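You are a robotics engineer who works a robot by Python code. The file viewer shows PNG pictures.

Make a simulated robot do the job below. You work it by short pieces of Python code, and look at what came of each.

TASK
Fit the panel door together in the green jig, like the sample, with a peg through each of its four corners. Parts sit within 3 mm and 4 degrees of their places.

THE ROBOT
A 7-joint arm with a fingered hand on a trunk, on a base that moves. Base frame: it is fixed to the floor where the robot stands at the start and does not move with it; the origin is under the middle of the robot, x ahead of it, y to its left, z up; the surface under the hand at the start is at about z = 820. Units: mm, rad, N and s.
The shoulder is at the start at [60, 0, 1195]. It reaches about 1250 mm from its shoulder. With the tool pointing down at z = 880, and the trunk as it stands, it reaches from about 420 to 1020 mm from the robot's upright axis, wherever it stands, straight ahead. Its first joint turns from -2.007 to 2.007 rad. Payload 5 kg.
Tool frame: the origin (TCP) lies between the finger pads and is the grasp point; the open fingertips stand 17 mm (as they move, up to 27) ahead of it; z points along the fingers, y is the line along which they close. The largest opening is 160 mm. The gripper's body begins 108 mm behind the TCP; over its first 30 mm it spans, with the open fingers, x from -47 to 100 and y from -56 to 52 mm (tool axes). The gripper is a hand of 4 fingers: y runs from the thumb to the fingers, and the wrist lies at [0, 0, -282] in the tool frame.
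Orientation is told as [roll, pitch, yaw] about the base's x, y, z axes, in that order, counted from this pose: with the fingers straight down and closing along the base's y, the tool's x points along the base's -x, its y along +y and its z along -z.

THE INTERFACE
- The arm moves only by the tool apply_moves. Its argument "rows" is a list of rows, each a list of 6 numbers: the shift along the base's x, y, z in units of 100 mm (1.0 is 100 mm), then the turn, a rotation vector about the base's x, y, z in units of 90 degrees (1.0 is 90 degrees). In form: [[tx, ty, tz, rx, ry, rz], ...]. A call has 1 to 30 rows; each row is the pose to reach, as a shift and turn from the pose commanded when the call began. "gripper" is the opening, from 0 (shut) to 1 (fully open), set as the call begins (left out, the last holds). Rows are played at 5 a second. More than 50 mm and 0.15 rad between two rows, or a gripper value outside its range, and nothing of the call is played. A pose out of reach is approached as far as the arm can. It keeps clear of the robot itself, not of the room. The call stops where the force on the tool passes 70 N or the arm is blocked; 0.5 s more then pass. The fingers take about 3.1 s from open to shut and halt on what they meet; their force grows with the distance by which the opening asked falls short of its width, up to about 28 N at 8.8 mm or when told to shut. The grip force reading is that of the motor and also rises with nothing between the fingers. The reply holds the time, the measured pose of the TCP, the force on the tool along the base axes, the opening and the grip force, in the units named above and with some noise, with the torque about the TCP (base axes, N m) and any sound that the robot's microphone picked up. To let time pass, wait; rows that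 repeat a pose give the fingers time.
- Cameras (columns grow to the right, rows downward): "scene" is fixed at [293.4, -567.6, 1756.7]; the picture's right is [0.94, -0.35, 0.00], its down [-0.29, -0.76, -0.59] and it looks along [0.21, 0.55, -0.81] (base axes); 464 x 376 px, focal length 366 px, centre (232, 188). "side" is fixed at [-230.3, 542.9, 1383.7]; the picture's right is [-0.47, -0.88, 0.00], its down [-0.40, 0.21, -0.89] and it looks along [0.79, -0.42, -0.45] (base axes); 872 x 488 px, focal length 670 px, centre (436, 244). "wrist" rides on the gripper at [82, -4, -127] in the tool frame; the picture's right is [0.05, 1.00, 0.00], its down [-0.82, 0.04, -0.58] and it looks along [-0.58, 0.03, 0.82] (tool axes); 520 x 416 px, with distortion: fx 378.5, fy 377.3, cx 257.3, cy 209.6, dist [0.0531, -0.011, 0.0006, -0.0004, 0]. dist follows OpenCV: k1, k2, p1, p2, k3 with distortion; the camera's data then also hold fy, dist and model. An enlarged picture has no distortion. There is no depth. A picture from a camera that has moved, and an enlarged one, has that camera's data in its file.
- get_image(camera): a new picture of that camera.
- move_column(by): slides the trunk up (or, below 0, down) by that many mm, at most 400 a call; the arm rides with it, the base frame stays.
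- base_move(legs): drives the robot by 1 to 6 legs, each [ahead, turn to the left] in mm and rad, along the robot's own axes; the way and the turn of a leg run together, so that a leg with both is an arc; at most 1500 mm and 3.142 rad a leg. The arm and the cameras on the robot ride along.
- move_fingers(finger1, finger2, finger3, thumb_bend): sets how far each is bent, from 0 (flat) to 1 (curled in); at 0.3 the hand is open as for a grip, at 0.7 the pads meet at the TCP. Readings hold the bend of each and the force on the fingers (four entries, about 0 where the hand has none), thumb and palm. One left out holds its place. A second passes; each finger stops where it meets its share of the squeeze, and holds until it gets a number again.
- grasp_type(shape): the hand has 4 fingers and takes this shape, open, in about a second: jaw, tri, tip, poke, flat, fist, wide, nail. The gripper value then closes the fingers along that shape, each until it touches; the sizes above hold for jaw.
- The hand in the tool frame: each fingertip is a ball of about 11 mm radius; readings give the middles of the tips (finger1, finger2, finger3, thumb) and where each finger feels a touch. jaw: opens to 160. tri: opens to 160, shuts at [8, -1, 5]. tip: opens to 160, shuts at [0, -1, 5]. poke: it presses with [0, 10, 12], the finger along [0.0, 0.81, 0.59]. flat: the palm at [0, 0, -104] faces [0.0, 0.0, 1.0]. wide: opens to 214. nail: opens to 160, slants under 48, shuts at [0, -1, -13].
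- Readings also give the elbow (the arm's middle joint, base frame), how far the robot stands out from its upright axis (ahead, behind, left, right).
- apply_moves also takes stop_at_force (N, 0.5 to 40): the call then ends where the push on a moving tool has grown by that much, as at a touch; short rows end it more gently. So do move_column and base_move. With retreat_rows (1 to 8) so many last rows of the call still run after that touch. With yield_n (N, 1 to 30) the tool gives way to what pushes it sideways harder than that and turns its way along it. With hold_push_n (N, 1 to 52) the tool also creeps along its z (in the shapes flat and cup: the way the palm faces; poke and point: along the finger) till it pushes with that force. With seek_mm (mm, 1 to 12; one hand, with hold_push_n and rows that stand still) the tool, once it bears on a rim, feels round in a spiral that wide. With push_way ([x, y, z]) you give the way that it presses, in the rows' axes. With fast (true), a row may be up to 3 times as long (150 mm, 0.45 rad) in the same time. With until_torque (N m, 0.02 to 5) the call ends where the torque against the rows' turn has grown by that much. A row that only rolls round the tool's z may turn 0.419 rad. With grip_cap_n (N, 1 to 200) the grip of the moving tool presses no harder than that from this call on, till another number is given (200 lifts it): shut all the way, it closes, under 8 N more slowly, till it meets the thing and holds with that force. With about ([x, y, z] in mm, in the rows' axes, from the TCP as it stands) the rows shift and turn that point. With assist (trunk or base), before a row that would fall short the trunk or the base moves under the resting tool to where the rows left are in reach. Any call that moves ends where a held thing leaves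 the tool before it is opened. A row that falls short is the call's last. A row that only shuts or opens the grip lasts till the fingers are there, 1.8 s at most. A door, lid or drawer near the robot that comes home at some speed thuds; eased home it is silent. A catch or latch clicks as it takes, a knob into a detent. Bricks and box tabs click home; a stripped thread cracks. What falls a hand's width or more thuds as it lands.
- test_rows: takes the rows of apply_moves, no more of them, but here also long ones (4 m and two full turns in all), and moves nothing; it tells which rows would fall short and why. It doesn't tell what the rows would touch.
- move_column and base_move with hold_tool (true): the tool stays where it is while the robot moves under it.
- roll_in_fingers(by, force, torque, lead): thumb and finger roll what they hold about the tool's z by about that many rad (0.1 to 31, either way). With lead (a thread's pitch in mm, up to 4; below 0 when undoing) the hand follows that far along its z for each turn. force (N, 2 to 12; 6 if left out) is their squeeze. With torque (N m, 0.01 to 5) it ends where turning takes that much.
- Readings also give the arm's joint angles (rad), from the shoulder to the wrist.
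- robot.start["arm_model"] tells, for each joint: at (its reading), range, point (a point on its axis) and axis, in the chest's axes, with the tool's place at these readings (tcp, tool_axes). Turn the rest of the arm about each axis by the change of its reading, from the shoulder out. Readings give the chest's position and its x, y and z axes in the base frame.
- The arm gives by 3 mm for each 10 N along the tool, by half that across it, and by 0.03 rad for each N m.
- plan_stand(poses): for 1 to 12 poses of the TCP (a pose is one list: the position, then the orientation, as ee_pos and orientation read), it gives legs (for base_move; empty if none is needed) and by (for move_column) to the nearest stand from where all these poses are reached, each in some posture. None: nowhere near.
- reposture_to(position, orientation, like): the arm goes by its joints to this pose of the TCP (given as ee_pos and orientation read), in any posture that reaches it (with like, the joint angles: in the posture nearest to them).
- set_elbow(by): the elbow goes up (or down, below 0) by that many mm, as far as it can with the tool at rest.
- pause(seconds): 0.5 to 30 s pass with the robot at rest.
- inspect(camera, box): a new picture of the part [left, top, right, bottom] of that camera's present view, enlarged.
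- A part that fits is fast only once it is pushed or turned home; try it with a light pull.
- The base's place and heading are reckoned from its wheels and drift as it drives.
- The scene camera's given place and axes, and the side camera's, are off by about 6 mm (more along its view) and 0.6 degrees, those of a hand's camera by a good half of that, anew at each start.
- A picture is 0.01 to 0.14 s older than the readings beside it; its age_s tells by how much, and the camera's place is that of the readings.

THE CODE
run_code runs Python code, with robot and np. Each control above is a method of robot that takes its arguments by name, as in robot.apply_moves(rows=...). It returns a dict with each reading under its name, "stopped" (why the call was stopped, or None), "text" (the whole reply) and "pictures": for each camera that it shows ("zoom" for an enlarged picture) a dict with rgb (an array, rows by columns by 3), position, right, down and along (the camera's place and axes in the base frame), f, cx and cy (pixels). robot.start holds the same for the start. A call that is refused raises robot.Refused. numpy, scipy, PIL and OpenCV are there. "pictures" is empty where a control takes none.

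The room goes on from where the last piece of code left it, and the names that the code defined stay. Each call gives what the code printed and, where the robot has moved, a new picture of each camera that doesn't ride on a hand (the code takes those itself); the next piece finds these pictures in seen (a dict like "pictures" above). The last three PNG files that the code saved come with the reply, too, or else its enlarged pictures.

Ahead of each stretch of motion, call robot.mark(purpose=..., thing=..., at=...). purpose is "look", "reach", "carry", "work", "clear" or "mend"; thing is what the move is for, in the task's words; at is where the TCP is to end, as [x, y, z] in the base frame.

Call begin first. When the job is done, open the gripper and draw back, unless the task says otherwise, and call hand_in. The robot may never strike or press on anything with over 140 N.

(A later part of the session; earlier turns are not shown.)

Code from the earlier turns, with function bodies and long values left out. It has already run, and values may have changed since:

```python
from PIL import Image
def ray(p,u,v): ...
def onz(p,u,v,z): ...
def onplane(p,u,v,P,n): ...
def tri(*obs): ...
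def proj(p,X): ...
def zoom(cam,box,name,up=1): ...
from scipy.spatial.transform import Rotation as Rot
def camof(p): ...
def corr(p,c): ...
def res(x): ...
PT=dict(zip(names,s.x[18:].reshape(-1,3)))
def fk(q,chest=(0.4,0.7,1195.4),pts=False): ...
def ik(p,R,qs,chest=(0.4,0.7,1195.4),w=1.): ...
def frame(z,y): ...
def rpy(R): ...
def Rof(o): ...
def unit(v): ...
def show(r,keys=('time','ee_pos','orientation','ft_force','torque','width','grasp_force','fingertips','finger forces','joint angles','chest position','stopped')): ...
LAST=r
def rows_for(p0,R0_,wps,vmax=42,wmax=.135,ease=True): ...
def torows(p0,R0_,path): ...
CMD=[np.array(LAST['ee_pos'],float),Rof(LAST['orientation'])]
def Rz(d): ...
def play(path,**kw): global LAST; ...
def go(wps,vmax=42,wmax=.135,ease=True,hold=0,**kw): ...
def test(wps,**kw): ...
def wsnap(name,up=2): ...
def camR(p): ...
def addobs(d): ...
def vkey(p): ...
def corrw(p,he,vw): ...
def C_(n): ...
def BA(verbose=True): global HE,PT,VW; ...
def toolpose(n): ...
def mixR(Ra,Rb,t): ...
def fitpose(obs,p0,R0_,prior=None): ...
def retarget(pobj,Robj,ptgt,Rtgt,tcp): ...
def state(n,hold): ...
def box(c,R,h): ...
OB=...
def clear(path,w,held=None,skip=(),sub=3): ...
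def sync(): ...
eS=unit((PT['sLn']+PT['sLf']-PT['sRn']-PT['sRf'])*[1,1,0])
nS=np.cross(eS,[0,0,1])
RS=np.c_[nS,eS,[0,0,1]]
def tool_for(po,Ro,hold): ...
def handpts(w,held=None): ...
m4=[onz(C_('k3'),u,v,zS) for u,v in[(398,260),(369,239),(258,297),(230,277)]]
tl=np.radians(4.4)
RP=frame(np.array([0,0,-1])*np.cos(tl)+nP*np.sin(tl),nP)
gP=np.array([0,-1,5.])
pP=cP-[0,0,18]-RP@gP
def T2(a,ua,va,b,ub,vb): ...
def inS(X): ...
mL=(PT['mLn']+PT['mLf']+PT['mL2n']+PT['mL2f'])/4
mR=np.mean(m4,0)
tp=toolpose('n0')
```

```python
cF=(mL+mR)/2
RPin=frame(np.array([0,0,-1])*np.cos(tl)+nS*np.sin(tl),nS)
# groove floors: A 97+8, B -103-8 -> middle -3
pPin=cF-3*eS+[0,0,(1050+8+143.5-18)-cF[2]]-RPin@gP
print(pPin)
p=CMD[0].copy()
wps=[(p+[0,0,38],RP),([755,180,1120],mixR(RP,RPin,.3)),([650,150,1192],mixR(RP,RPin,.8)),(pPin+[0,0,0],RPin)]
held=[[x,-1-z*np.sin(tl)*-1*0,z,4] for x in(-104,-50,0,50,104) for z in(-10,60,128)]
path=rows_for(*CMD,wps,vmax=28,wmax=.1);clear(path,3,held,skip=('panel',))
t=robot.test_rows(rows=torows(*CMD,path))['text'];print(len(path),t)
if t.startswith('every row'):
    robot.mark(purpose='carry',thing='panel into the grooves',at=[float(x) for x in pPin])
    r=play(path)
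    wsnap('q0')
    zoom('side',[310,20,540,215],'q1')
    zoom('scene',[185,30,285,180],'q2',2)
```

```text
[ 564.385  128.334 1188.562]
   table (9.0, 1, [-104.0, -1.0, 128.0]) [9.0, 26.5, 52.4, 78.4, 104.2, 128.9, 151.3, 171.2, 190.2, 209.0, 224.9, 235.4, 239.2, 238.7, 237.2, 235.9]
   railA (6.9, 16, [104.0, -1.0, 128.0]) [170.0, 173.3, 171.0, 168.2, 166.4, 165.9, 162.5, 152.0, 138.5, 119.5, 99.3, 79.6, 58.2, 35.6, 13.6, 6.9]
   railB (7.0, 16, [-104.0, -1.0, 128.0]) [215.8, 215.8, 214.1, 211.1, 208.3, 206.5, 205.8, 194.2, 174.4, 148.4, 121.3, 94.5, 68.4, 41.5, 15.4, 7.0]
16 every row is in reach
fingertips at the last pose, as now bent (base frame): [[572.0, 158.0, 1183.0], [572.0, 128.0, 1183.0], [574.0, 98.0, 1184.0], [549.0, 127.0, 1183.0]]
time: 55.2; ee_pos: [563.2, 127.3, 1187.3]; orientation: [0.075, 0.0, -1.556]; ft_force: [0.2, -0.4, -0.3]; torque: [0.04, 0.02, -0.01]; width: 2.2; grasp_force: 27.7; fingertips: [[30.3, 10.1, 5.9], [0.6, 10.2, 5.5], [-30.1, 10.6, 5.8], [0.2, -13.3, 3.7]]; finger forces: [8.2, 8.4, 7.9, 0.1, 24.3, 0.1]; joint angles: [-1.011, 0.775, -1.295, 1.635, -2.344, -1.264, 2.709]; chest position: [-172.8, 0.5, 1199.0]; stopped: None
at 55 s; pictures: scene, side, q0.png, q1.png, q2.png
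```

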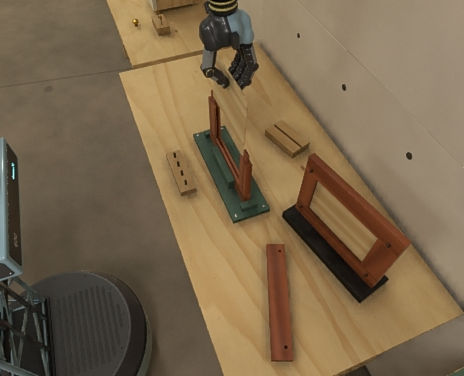

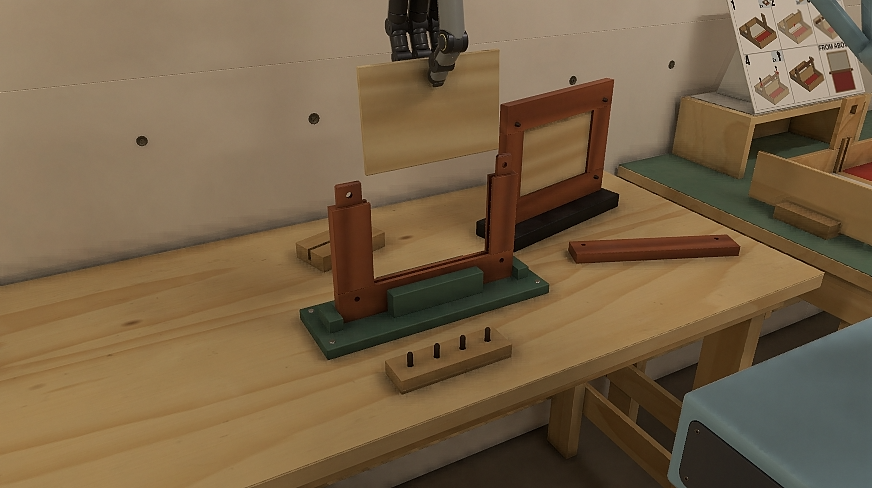

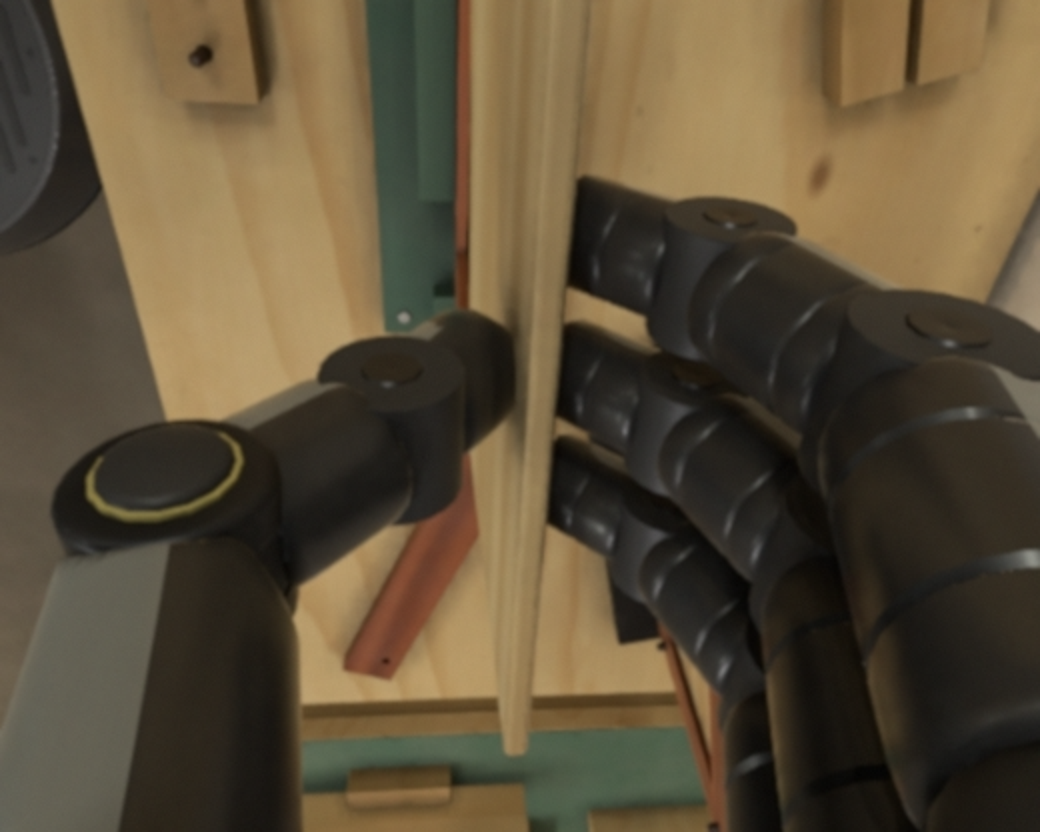

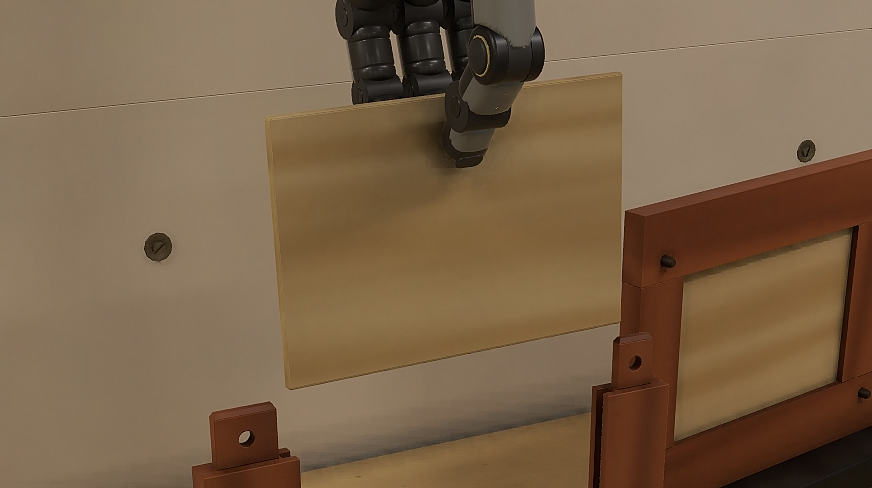

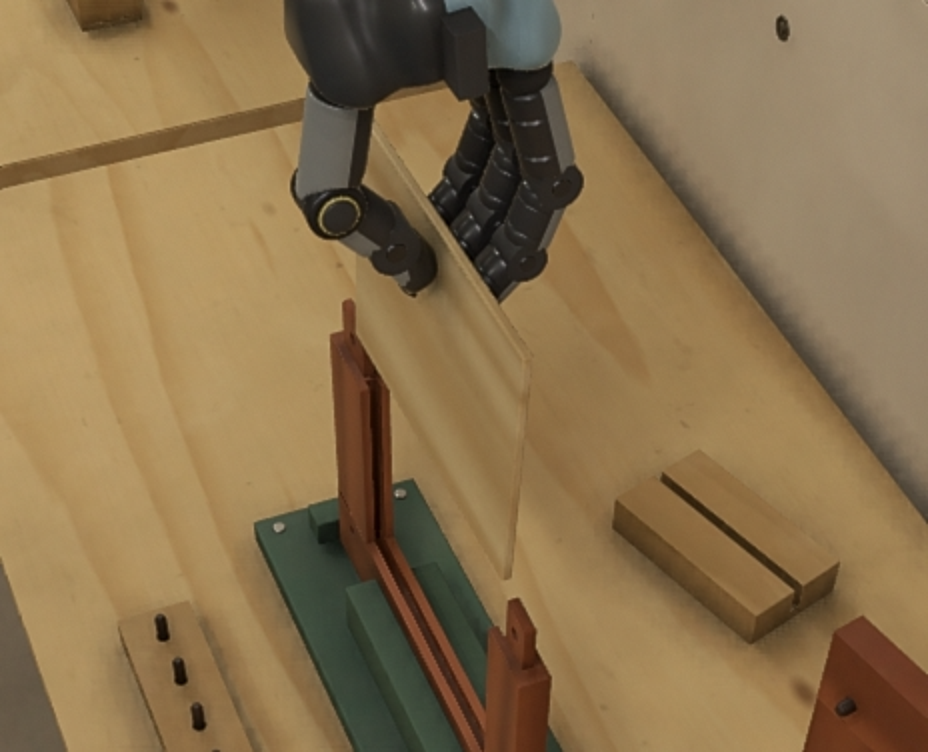

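```python
zoom('side',[335,160,405,200],'q3')
zoom('side',[465,135,535,175],'q4')
zoom('scene',[228,133,268,165],'q5',2)
```

```text
at 55 s; pictures: q3.png, q4.png, q5.png
```

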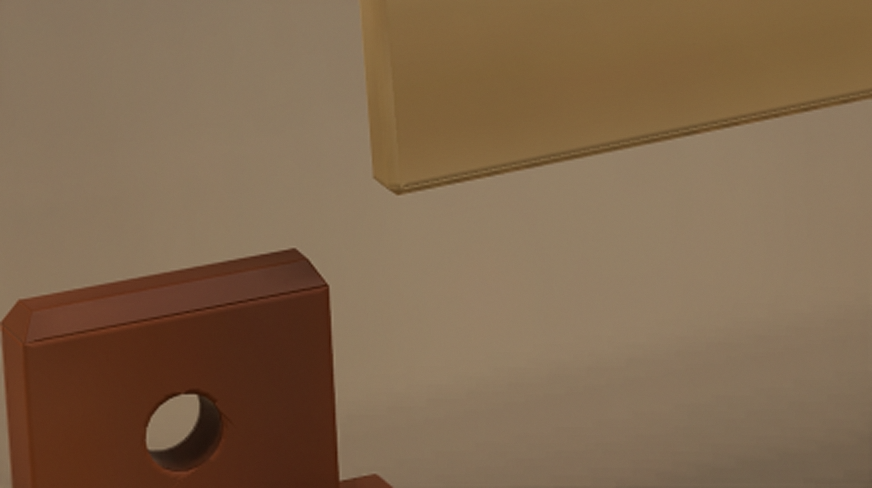

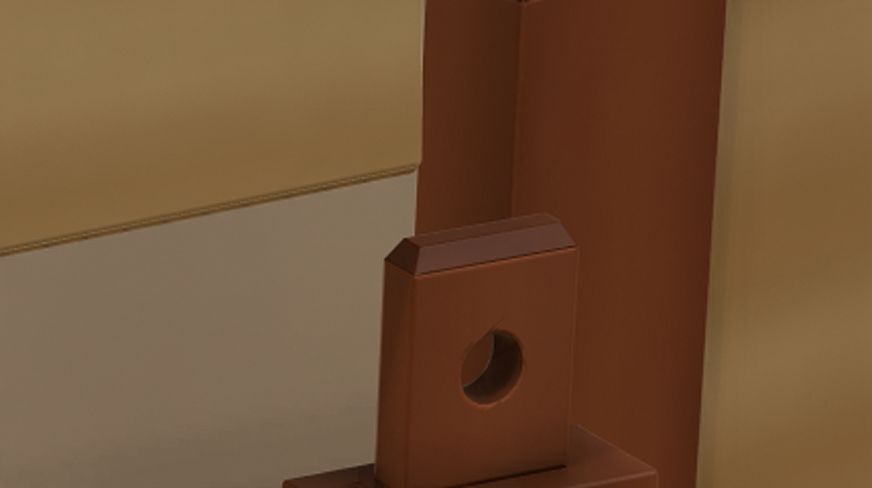

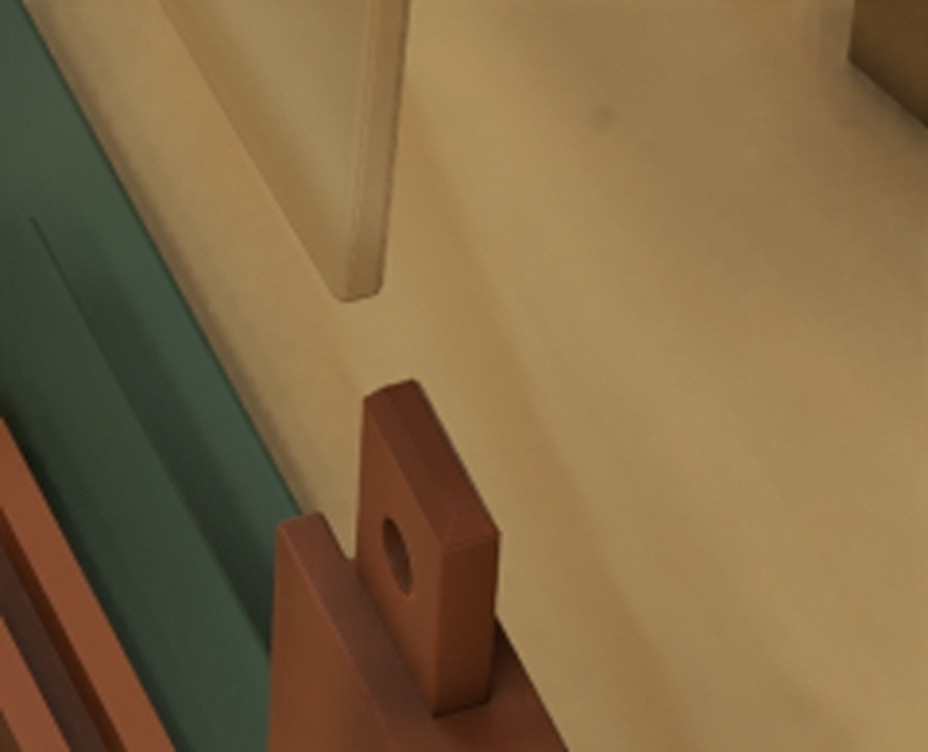

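```python
def enh(name):
    a=np.array(Image.open(name+'.png')).astype(float);lo,hi=np.percentile(a,[25,99.7],axis=(0,1));a=np.clip((a-lo)/(hi-lo),0,1)*255
    Image.fromarray(a.astype(np.uint8)).save(name+'.png')
zoom('scene',[200,48,260,110],'q6',2);enh('q6')
zoom('side',[340,40,510,135],'q7')
```

```text
at 55 s; pictures: q6.png, q7.png
```

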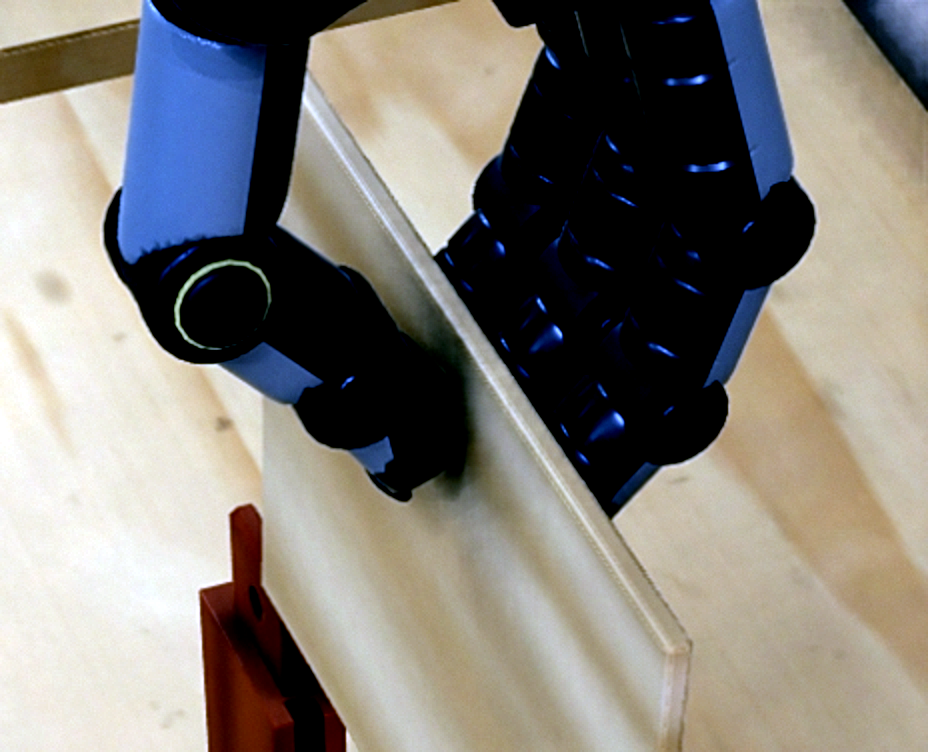

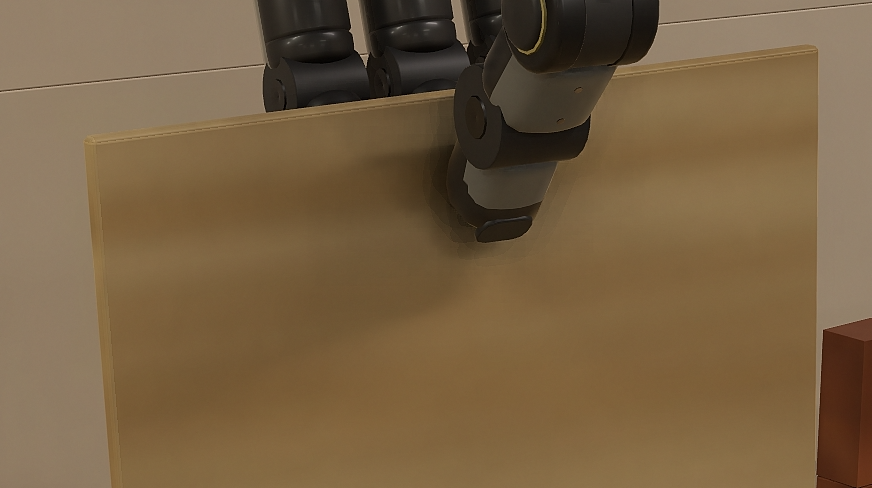

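```python
for k,a in dict(BL=('q3',405,185,'q6',263,580),BR=('q4',421,162,'q5',339,295),TR=('q7',818,50,'q6',666,655)).items():
    X,e=T2(*a);print(k,X,inS(X),e)
a_,b_=105.6,70.8
ob=[('q3',405,185,(-2.75,a_,-b_)),('q6',263,580,(-2.75,a_,-b_)),('q4',421,162,(-2.75,-a_,-b_)),('q5',339,295,(-2.75,-a_,-b_)),('q5',381,287,(2.75,-a_,-b_)),('q7',98,142,(-2.75,a_,b_)),('q7',818,50,(-2.75,-a_,b_)),('q6',666,655,(-2.75,-a_,b_)),('q6',692,645,(2.75,-a_,b_)),('q6',306,78,(0,a_,b_+1.2))]
pp,Rp=fitpose(ob[:-1],cF+[0,0,240],RS)
print(inS(pp),Rot.from_matrix(RS.T@Rp).as_rotvec())
for v in(1,-1):
    for u in(-1,1):print(v,u,inS(pp+Rp@[0,v*106.8,u*72]))
# line check of top and bottom edges in the scene view
for n,u,v,hz in[('q6',311,84,72),('q6',450,315,72),('q6',345,738,-70.8),('q5',158,0,-70.8)]:
    print(n,inS(onplane(C_(n),u,v,pp+Rp@[0,0,hz],Rp[:,2])))
for u,v in[(515,753),(566,0)]:print('wrist',inS(onplane(C_('q0'),u,v,pp+Rp@[0,0,72],Rp[:,2])))
```

```text
BL [ 553.3  231.6 1060.1] [ -9.15 100.4  172.26] [0.9, 0.9]
BR [ 558.7   20.2 1062.4] [  -6.45 -111.05  174.56] [0.3, 0.3]
TR [ 565.    21.9 1203. ] [  -0.13 -109.43  315.16] [0.2, 0.2]
res [[-0.6, -0.8], [-1.1, 6.9], [-1.5, 0.3], [-1.4, 5.0], [2.0, 0.7], [-0.4, -1.5], [0.4, -1.2], [-0.8, -4.0], [0.0, -0.4]]
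[ -2.06  -4.59 243.55] [-0.013  0.044  0.013]
1 -1 [ -6.64 101.22 170.25]
1 1 [ -0.38 103.15 314.1 ]
-1 -1 [  -3.74 -112.34  172.99]
-1 1 [   2.53 -110.41  316.84]
q6 [  1.24  84.37 314.28]
q6 [ -0.71  -0.62 315.51]
q6 [ -9.93  42.38 172.39]
q5 [ -7.36 -60.37 173.65]
wrist [   2.71 -107.57  316.8 ]
wrist [  0.29  66.74 314.56]
at 55 s; pictures: none, as the robot has not moved
```

```python
tcp=(toolpose('q0')[0]+np.array(LAST['ee_pos']))/2
Rt_=RS@Rot.from_rotvec([0,0,-.003]).as_matrix()
pt,Rt=retarget(pp,Rp,cF+RS@[.3,-3,205],Rt_,tcp)
print(pt,CMD[0])
P_in=(CMD[1].T@(pp-CMD[0]),CMD[1].T@Rp)
r=go([(pt+[0,0,31],Rt),(pt,Rt)],vmax=10,wmax=.03,ease=False)
zoom('side',[335,178,405,218],'r1')
zoom('side',[465,150,535,190],'r2')
zoom('scene',[228,140,268,172],'r3',2)
```

```text
[ 564.31   129.179 1150.072] [ 564.385  128.334 1188.562]
time: 56.6; ee_pos: [563.3, 127.5, 1149.7]; orientation: [0.112, 0.016, -1.571]; ft_force: [-0.1, -0.3, -1.9]; torque: [0.02, 0.01, 0.03]; width: 2.2; grasp_force: 27.9; fingertips: [[30.3, 10.1, 5.9], [0.6, 10.2, 5.5], [-30.1, 10.6, 5.8], [0.2, -13.3, 3.7]]; finger forces: [8.3, 8.3, 7.9, 0.0, 24.5, 0.1]; joint angles: [-1.019, 0.792, -1.274, 1.709, -2.278, -1.168, 2.674]; chest position: [-173.0, 0.4, 1199.0]; stopped: None
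at 57 s; pictures: scene, side, r1.png, r2.png, r3.png
```

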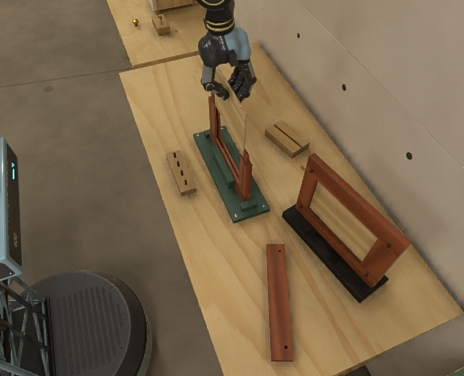

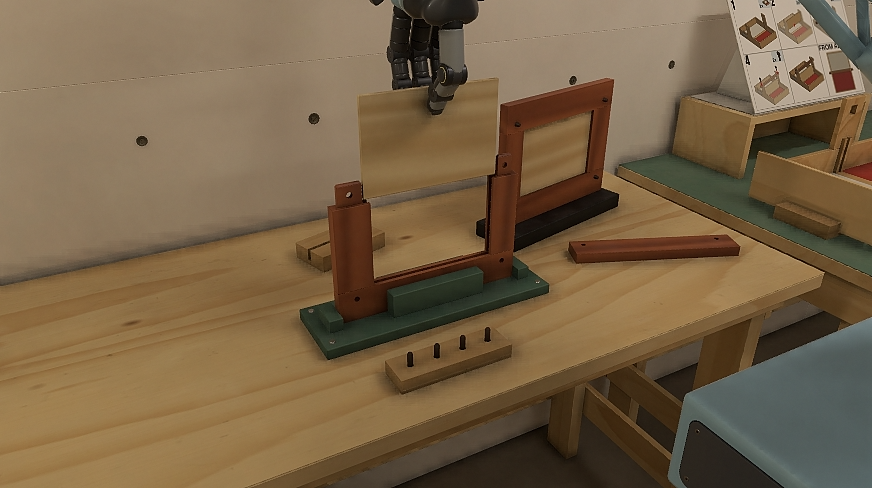

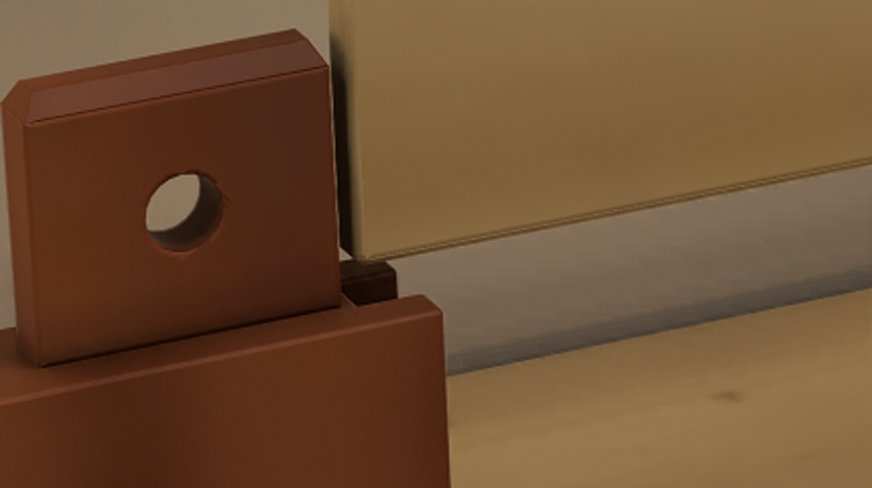

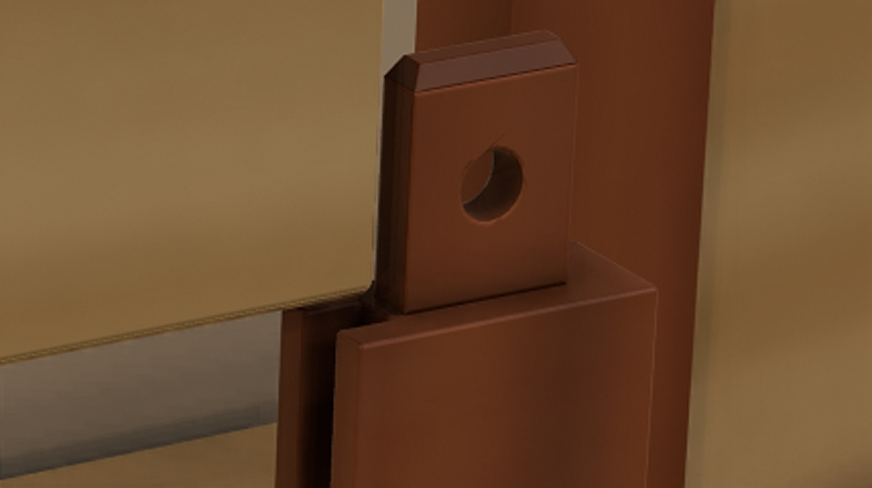

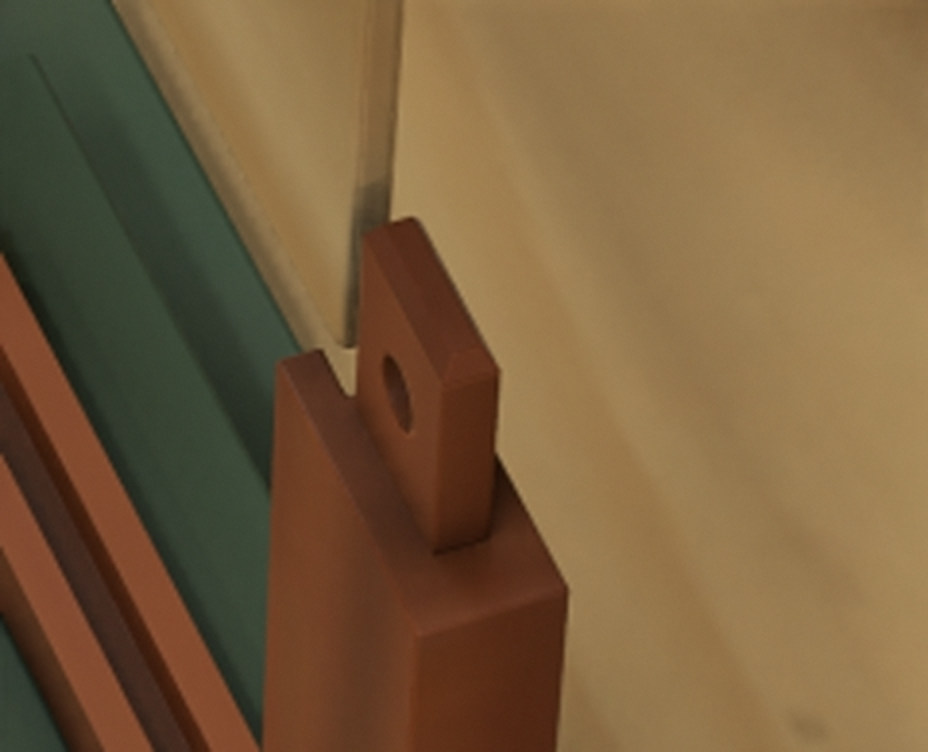

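```python
zoom('scene',[198,88,238,120],'r4',2)
zoom('side',[340,60,510,155],'r5')
zoom('scene',[215,75,265,125],'r6',2);enh('r6')
```

```text
at 57 s; pictures: r4.png, r5.png, r6.png
```

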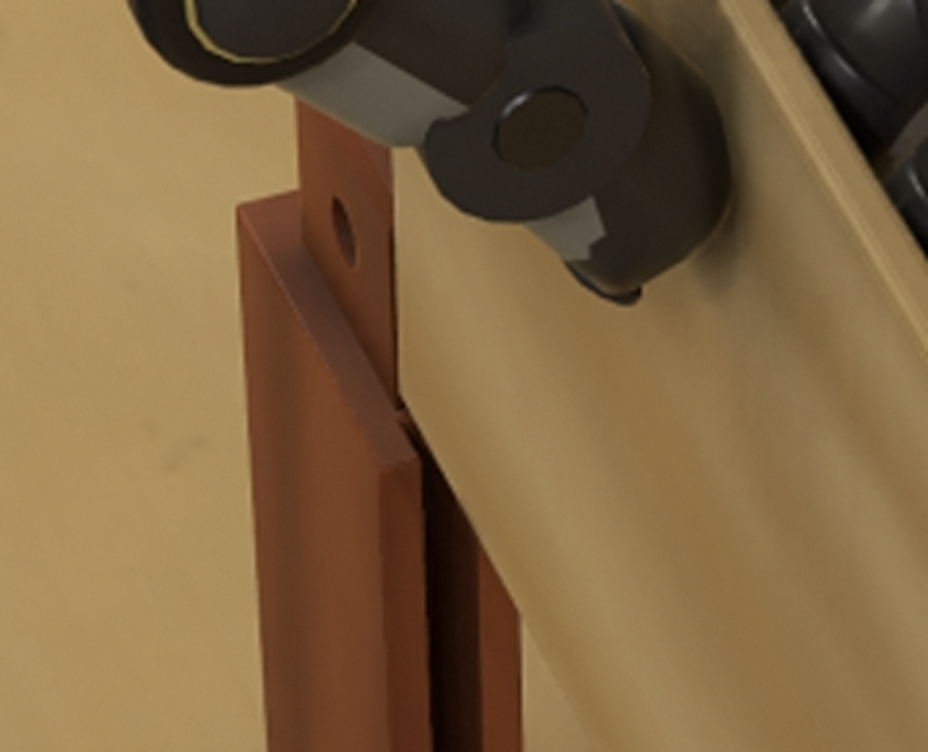

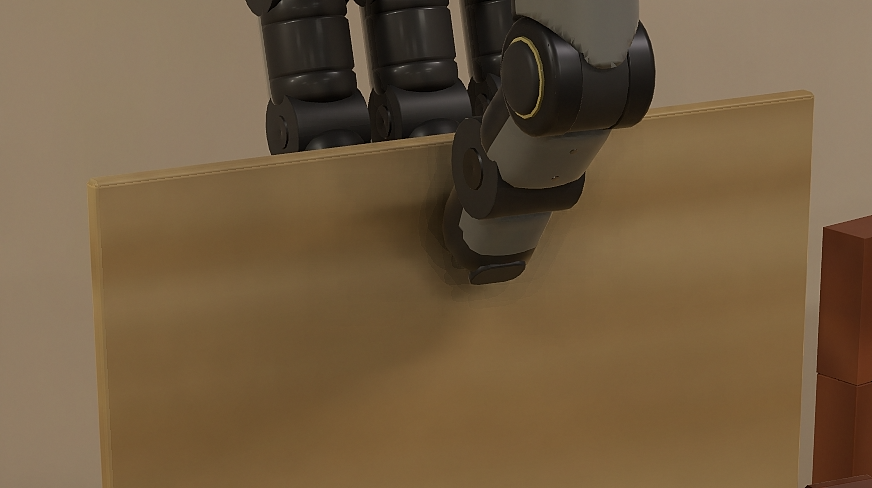

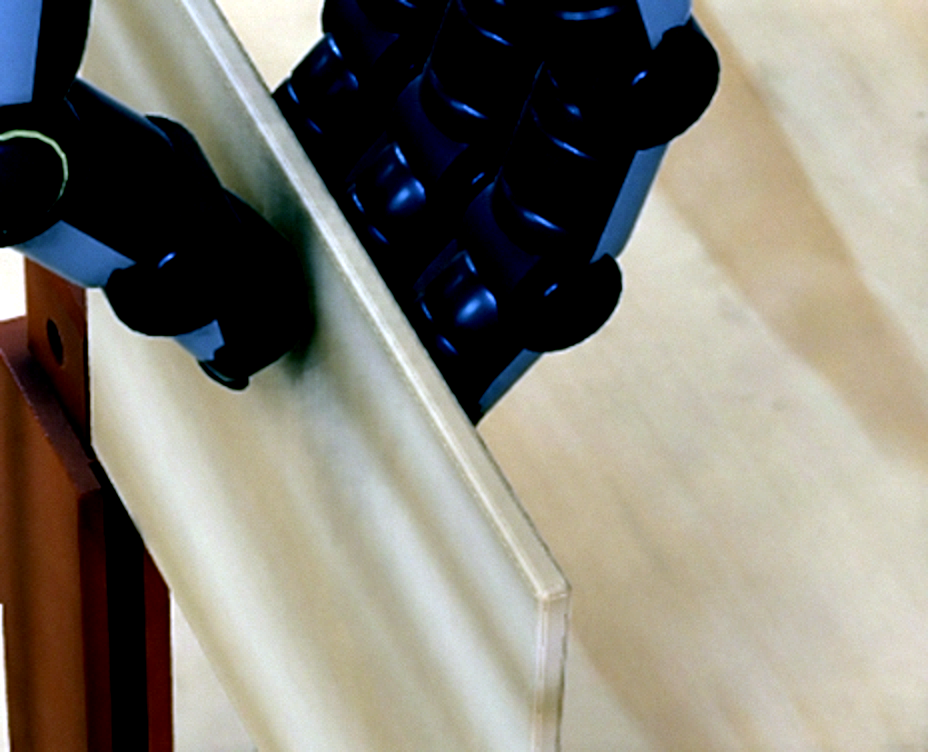

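```python
for k,a in dict(BL=('r1',368,255,'r4',399,394),BR=('r2',371,285,'r3',335,339),TR=('r5',813,96,'r6',537,597)).items():
    X,e=T2(*a);print(k,X,inS(X),e)
ob=[('r1',368,255,(-2.75,a_,-b_)),('r4',399,394,(-2.75,a_,-b_)),('r2',371,285,(-2.75,-a_,-b_)),('r3',335,339,(-2.75,-a_,-b_)),('r5',100,186,(-2.75,a_,b_)),('r5',813,96,(-2.75,-a_,b_)),('r6',537,597,(-2.75,-a_,b_)),('r6',570,587,(2.75,-a_,b_))]
pp,Rp=fitpose(ob,cF+[0,0,205],RS)
print(inS(pp),Rot.from_matrix(RS.T@Rp).as_rotvec())
for v in(1,-1):
    for u in(-1,1):print(v,u,inS(pp+Rp@[0,v*106.8,u*72]))
# groove walls
zz=cF[2]+129.5
print([inS(onz(C_('r1'),u,v,zz)) for u,v in[(426,296),(399,272),(342,296),(357,307)]],[inS(onz(C_('r2'),u,v,zz)) for u,v in[(336,333),(303,319)]])
```

```text
BL [ 558.9  234.8 1023.5] [ -3.51 103.53 135.66] [0.0, 0.0]
BR [ 561.    23.9 1023.1] [  -4.1  -107.38  135.26] [0.4, 0.4]
TR [ 562.5   23.3 1164. ] [  -2.61 -108.    276.16] [0.1, 0.1]
res [[0.1, 0.5], [-0.2, -0.3], [-1.1, -0.5], [0.3, 6.1], [-1.5, -2.2], [-0.0, -1.6], [-0.1, -0.7], [-0.7, 0.8]]
[ -0.29  -2.23 206.02] [ 0.003  0.01  -0.002]
1 -1 [ -0.76 104.81 134.38]
1 1 [  0.67 104.33 278.38]
-1 -1 [  -1.24 -108.79  133.67]
-1 1 [   0.19 -109.27  277.67]
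[array([ -3.86,  97.  , 129.5 ]), array([  3.92,  96.93, 129.5 ]), array([  0.63, 105.31, 129.5 ]), array([ -3.05, 105.06, 129.5 ])] [array([  -4.11, -102.79,  129.5 ]), array([   1.84, -101.81,  129.5 ])]
at 57 s; pictures: none, as the robot has not moved
```

```python
dR=Rot.from_rotvec(RS@[-.002,-.007,0]).as_matrix()
p=CMD[0]+RS@[.1,-.5,0];R=dR@CMD[1]
robot.mark(purpose='work',thing='panel down the grooves',at=[float(p[0]),float(p[1]),float(p[2]-142)])
r=go([(p+[0,0,-2],R),(p+[0,0,-30],R)],vmax=3.5,ease=False,stop_at_force=5)
zoom('side',[310,80,540,260],'t1')
```

```text
time: 58.9; ee_pos: [560.7, 128.4, 1119.7]; orientation: [0.119, 0.013, -1.569]; ft_force: [-0.4, -0.1, -1.7]; torque: [-0.03, -0.02, 0.0]; width: 2.8; grasp_force: 28.3; fingertips: [[30.3, 10.1, 5.9], [0.6, 10.2, 5.5], [-30.1, 10.6, 5.8], [0.2, -13.3, 3.7]]; finger forces: [8.1, 9.1, 7.7, 0.0, 25.1, 0.0]; joint angles: [-1.012, 0.806, -1.239, 1.745, -2.251, -1.11, 2.653]; chest position: [-173.1, 0.6, 1199.3]; stopped: None
at 59 s; pictures: scene, side, t1.png
```

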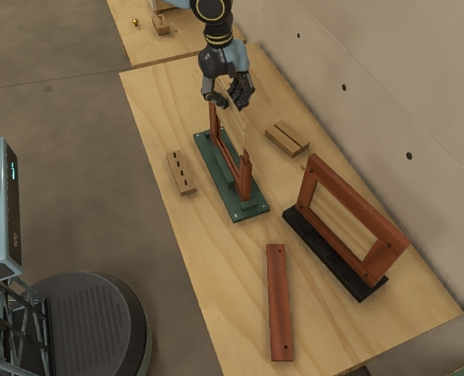

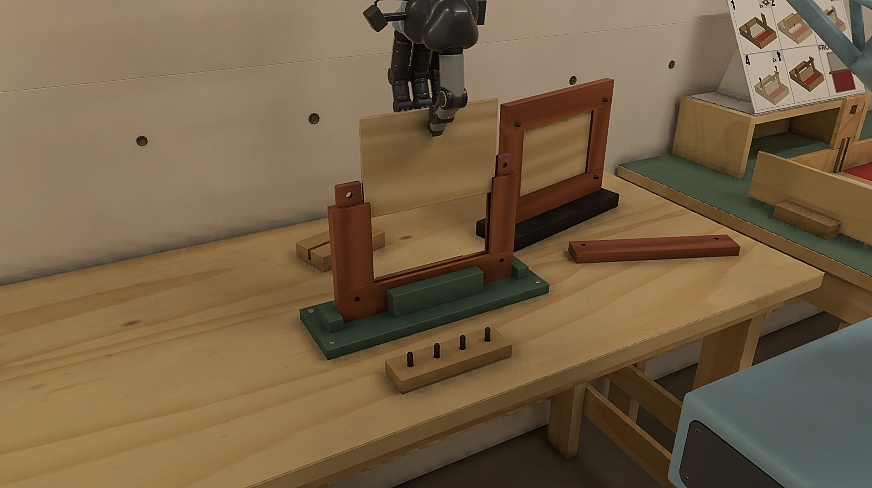

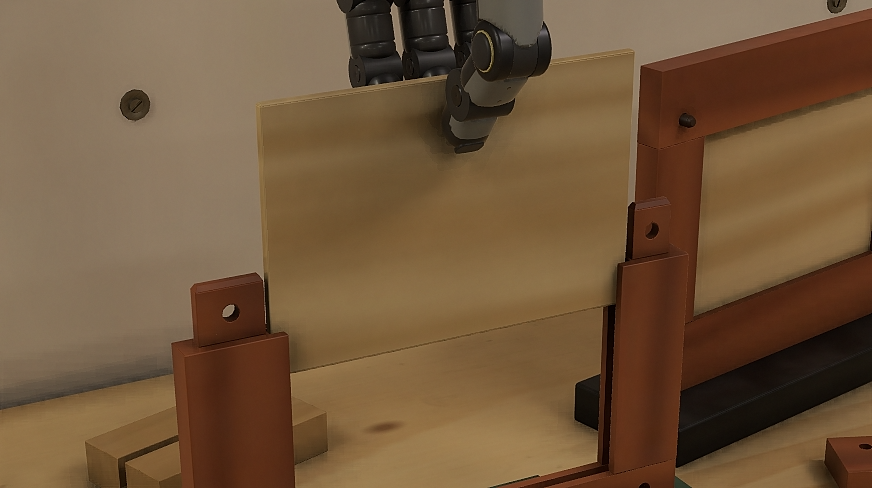

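```python
r=go([(CMD[0]+[.5,0,-115],CMD[1])],vmax=5,ease=False,stop_at_force=8)
zoom('side',[310,140,540,320],'t2')
zoom('side',[335,178,405,218],'t3')
zoom('side',[465,150,535,190],'t4')
```

```text
time: 64.0; ee_pos: [562.8, 126.3, 1007.8]; orientation: [0.12, 0.012, -1.567]; ft_force: [-0.1, 0.3, -0.3]; torque: [0.03, 0.01, 0.05]; width: 2.4; grasp_force: 28.3; fingertips: [[30.3, 10.1, 5.9], [0.6, 10.2, 5.5], [-30.1, 10.6, 5.8], [0.2, -13.3, 3.7]]; finger forces: [8.5, 9.5, 8.3, 0.0, 26.2, 0.0]; joint angles: [-0.946, 0.909, -1.108, 1.812, -2.108, -0.965, 2.555]; chest position: [-173.0, 0.6, 1199.3]; stopped: None
at 64 s; pictures: scene, side, t2.png, t3.png, t4.png
```

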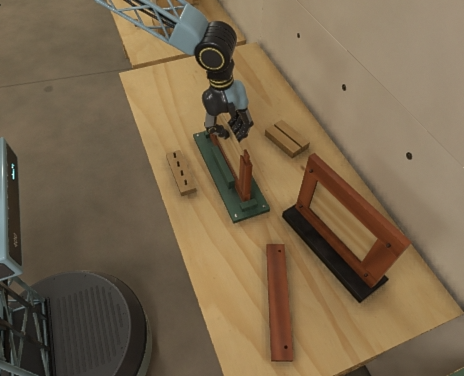

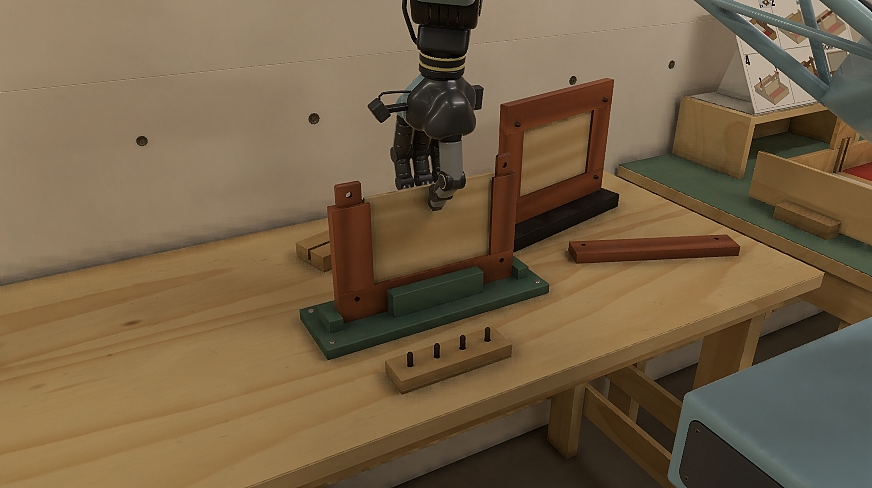

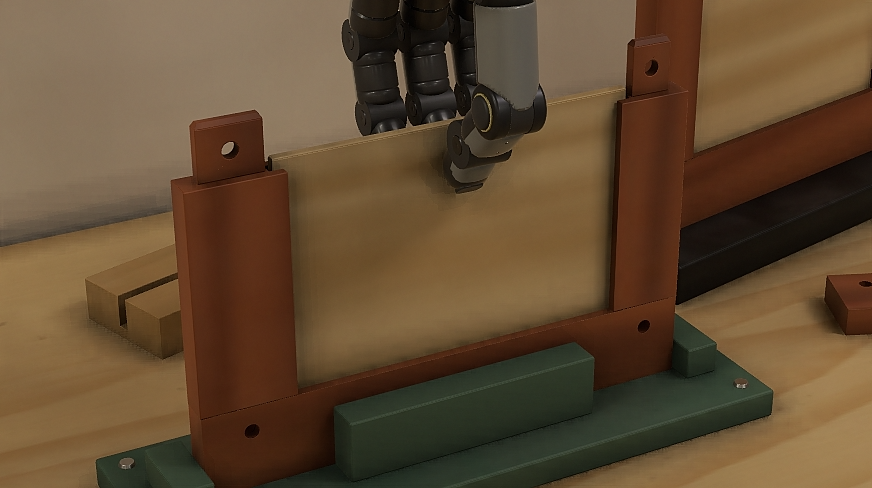

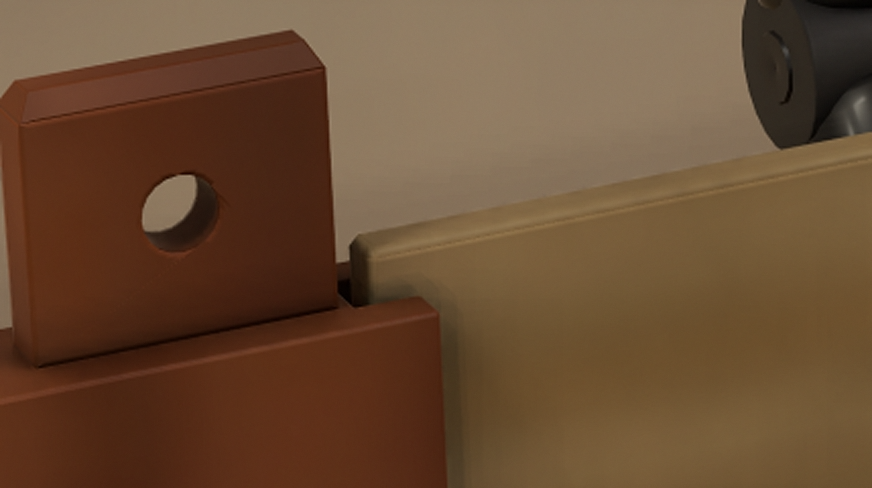

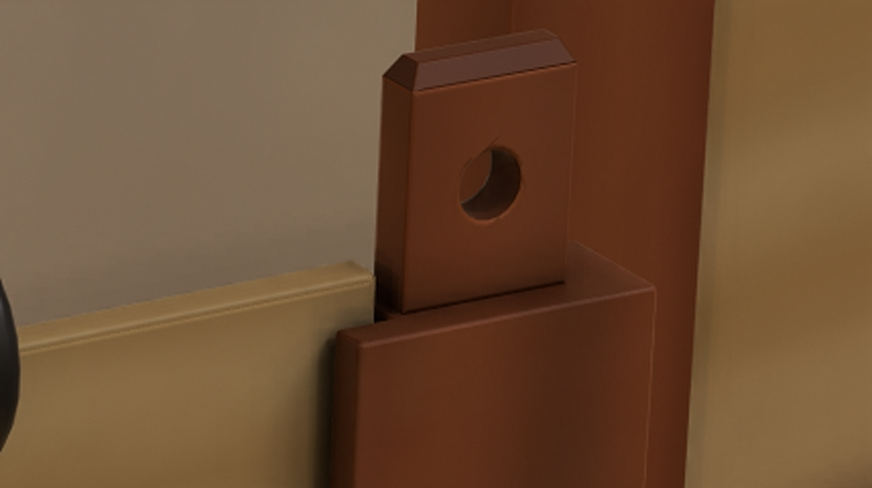

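```python
print(inS(onplane(C_('t3'),374,259,cF-2.75*nS,nS)),inS(onplane(C_('t4'),373,281,cF-2.75*nS,nS)))
zoom('side',[665,220,755,270],'u1')
zoom('side',[560,225,650,275],'u2')
zoom('scene',[255,325,315,370],'u3',2)
```

```text
[ -2.75 102.61 134.73] [  -2.75 -108.84  134.76]
at 64 s; pictures: u1.png, u2.png, u3.png
```

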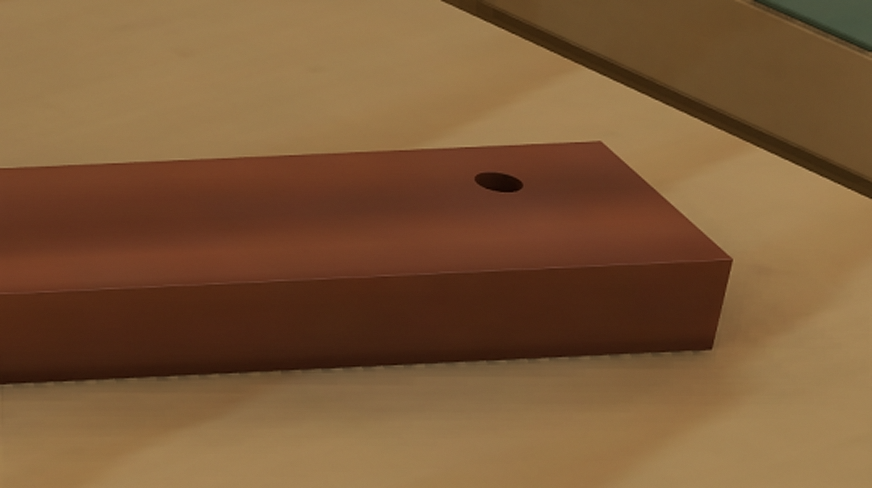

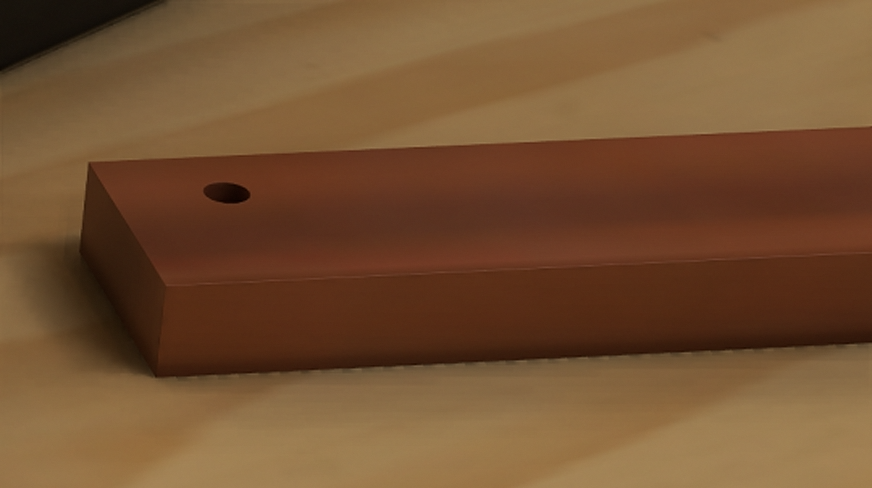

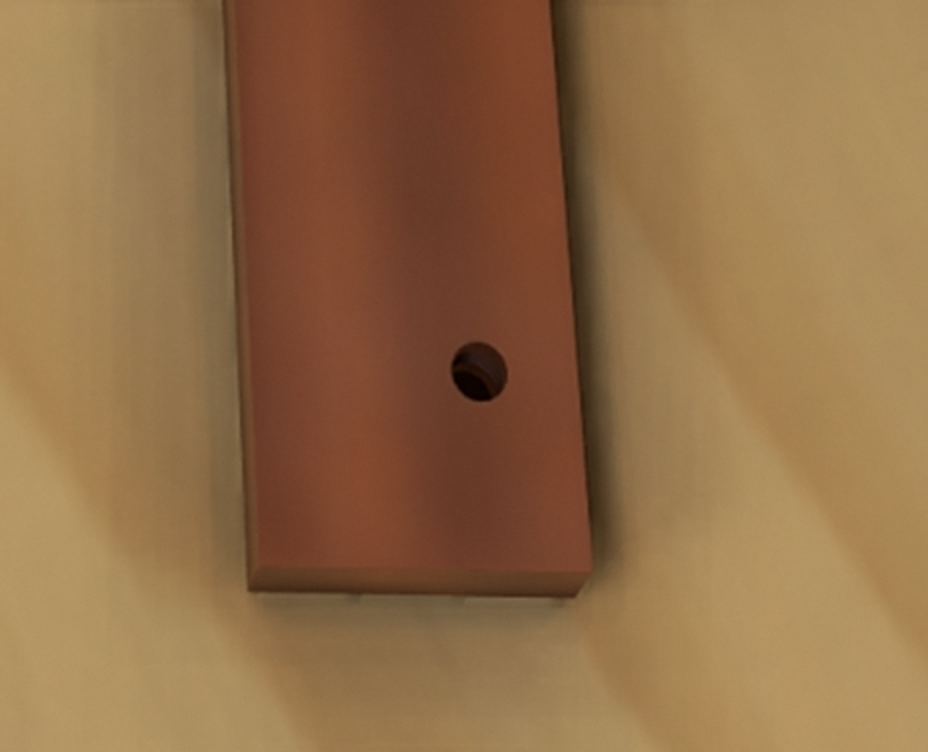

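```python
T3,e=T2('u1',733,259,'u3',258,567);T4,e2=T2('u1',602,141,'u3',591,571);Th2,e3=T2('u1',499,182,'u3',479,372)
T1_,e4=T2('u2',166,286,'a9',363,50);T2_,e5=T2('u2',89,162,'a9',462,51);Th1,e6=T2('u2',227,193,'a9',433,90)
print(T3,T4,Th2,T1_,T2_,Th1,e,e2,e3,e4,e5,e6)
cT=(T1_+T2_+T3+T4)/4;wT=unit((T3+T4-T1_-T2_)*[1,1,0]);gT=np.cross([0,0,1],wT)
print(cT,wT,gT,[((X-cT)@wT,(X-cT)@gT) for X in(T1_,T2_,T3,T4,Th1,Th2)])
RTo=np.c_[[0,0,-1],wT,-gT];print(np.linalg.det(RTo))
pTo=cT-[0,0,9]
al=np.radians(8.8)
RT=frame(np.array([0,0,-1])*np.cos(al)+gT*np.sin(al),gT)
# ball centres when shut on it: fingers y=+33.5,z=6 ; thumb y=-35,z=4
thumb=np.array([0,-35.2,4.]);pT=cT-34.3*gT+[0,0,-18+12.3]-RT@thumb
print('pT',pT,'finger',pT+RT@[0,33,6]-cT)
T_in=(RT.T@(pTo-pT),RT.T@RTo);print(T_in)
cTop=cF+3*eS   # middle of the stile: holes at +121.8 and -127.8
preT,RTin=tool_for(cTop+[0,0,161.5+25+12],RS,T_in);print(preT,RTin)
p=CMD[0].copy();Rn=CMD[1].copy()
wps1=[(p+[0,0,40],Rn),([515,60,1085],mixR(Rn,RT,.25)),([510,-180,1010],mixR(Rn,RT,.8)),(pT+[0,0,55],RT),(pT+[0,0,22],RT)]
OB['panel']=box(cF+[0,-3,64],RS,[3,107,72])
path1=rows_for(*CMD,wps1,vmax=40,wmax=.12);clear(path1,64)
print(len(path1),robot.test_rows(rows=torows(*CMD,path1))['text'])
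```

```text
[ 454.1 -436.3  838.7] [ 500.2 -454.8  838.9] [ 497.  -423.5  838.7] [ 567.4 -159.3  838.1] [ 612.9 -177.5  838.7] [ 590.3 -191.7  839. ] [0.2, 0.2] [0.0, 0.0] [0.1, 0.1] [0.2, 0.2] [0.1, 0.1] [0.1, 0.1]
[ 533.65  -306.975  838.6  ] [-0.378 -0.926  0.   ] [ 0.926 -0.378  0.   ] [(np.float64(-149.4878660093378), np.float64(-24.501959941487783)), (np.float64(-149.81319062093877), np.float64(24.501959941487776)), (np.float64(149.78755589687066), np.float64(-24.836389098293708)), (np.float64(149.51350073340586), np.float64(24.836389098293758)), (np.float64(-128.13157655294634), np.float64(8.935726890211878)), (np.float64(121.73813938455099), np.float64(10.05602029570497))]
1.0000000000000002
pT [ 533.533 -306.927  842.238] finger [ 30.931 -12.611   2.757]
(array([ 0.   , -1.809, 12.509]), array([[ 0.   , -1.   ,  0.   ],
       [-0.153,  0.   , -0.988],
       [ 0.988,  0.   , -0.153]]))
[ 551.058  134.164 1086.466] [[ 0.013 -0.153  0.988]
 [-1.    -0.002  0.013]
 [ 0.    -0.988 -0.153]]
   table (19.7, 16, [0.0, -43.0, 6.0]) [169.1, 193.8, 220.3, 236.3, 238.0, 229.9, 218.1, 203.7, 187.5, 170.8, 152.9, 130.4, 103.8, 73.9, 40.4, 19.7]
   panel (26.7, 1, [0.0, -43.0, 6.0]) [26.7, 28.5, 35.7, 44.6, 47.0, 41.2, 43.3, 66.6, 101.7, 139.5, 152.1, 166.1, 186.5, 206.9, 219.1, 221.9]
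   railB (6.2, 7, [30.0, 43.0, 6.0]) [66.7, 59.4, 30.7, 21.8, 20.7, 13.0, 6.2, 23.1, 63.4, 102.8, 108.4, 121.3, 142.9, 166.1, 181.5, 184.8]
16 every row is in reach
fingertips at the last pose, as now bent (base frame): [[552.0, -284.0, 860.0], [541.0, -312.0, 859.0], [530.0, -340.0, 860.0], [519.0, -303.0, 858.0]]
at 64 s; pictures: scene, side
```

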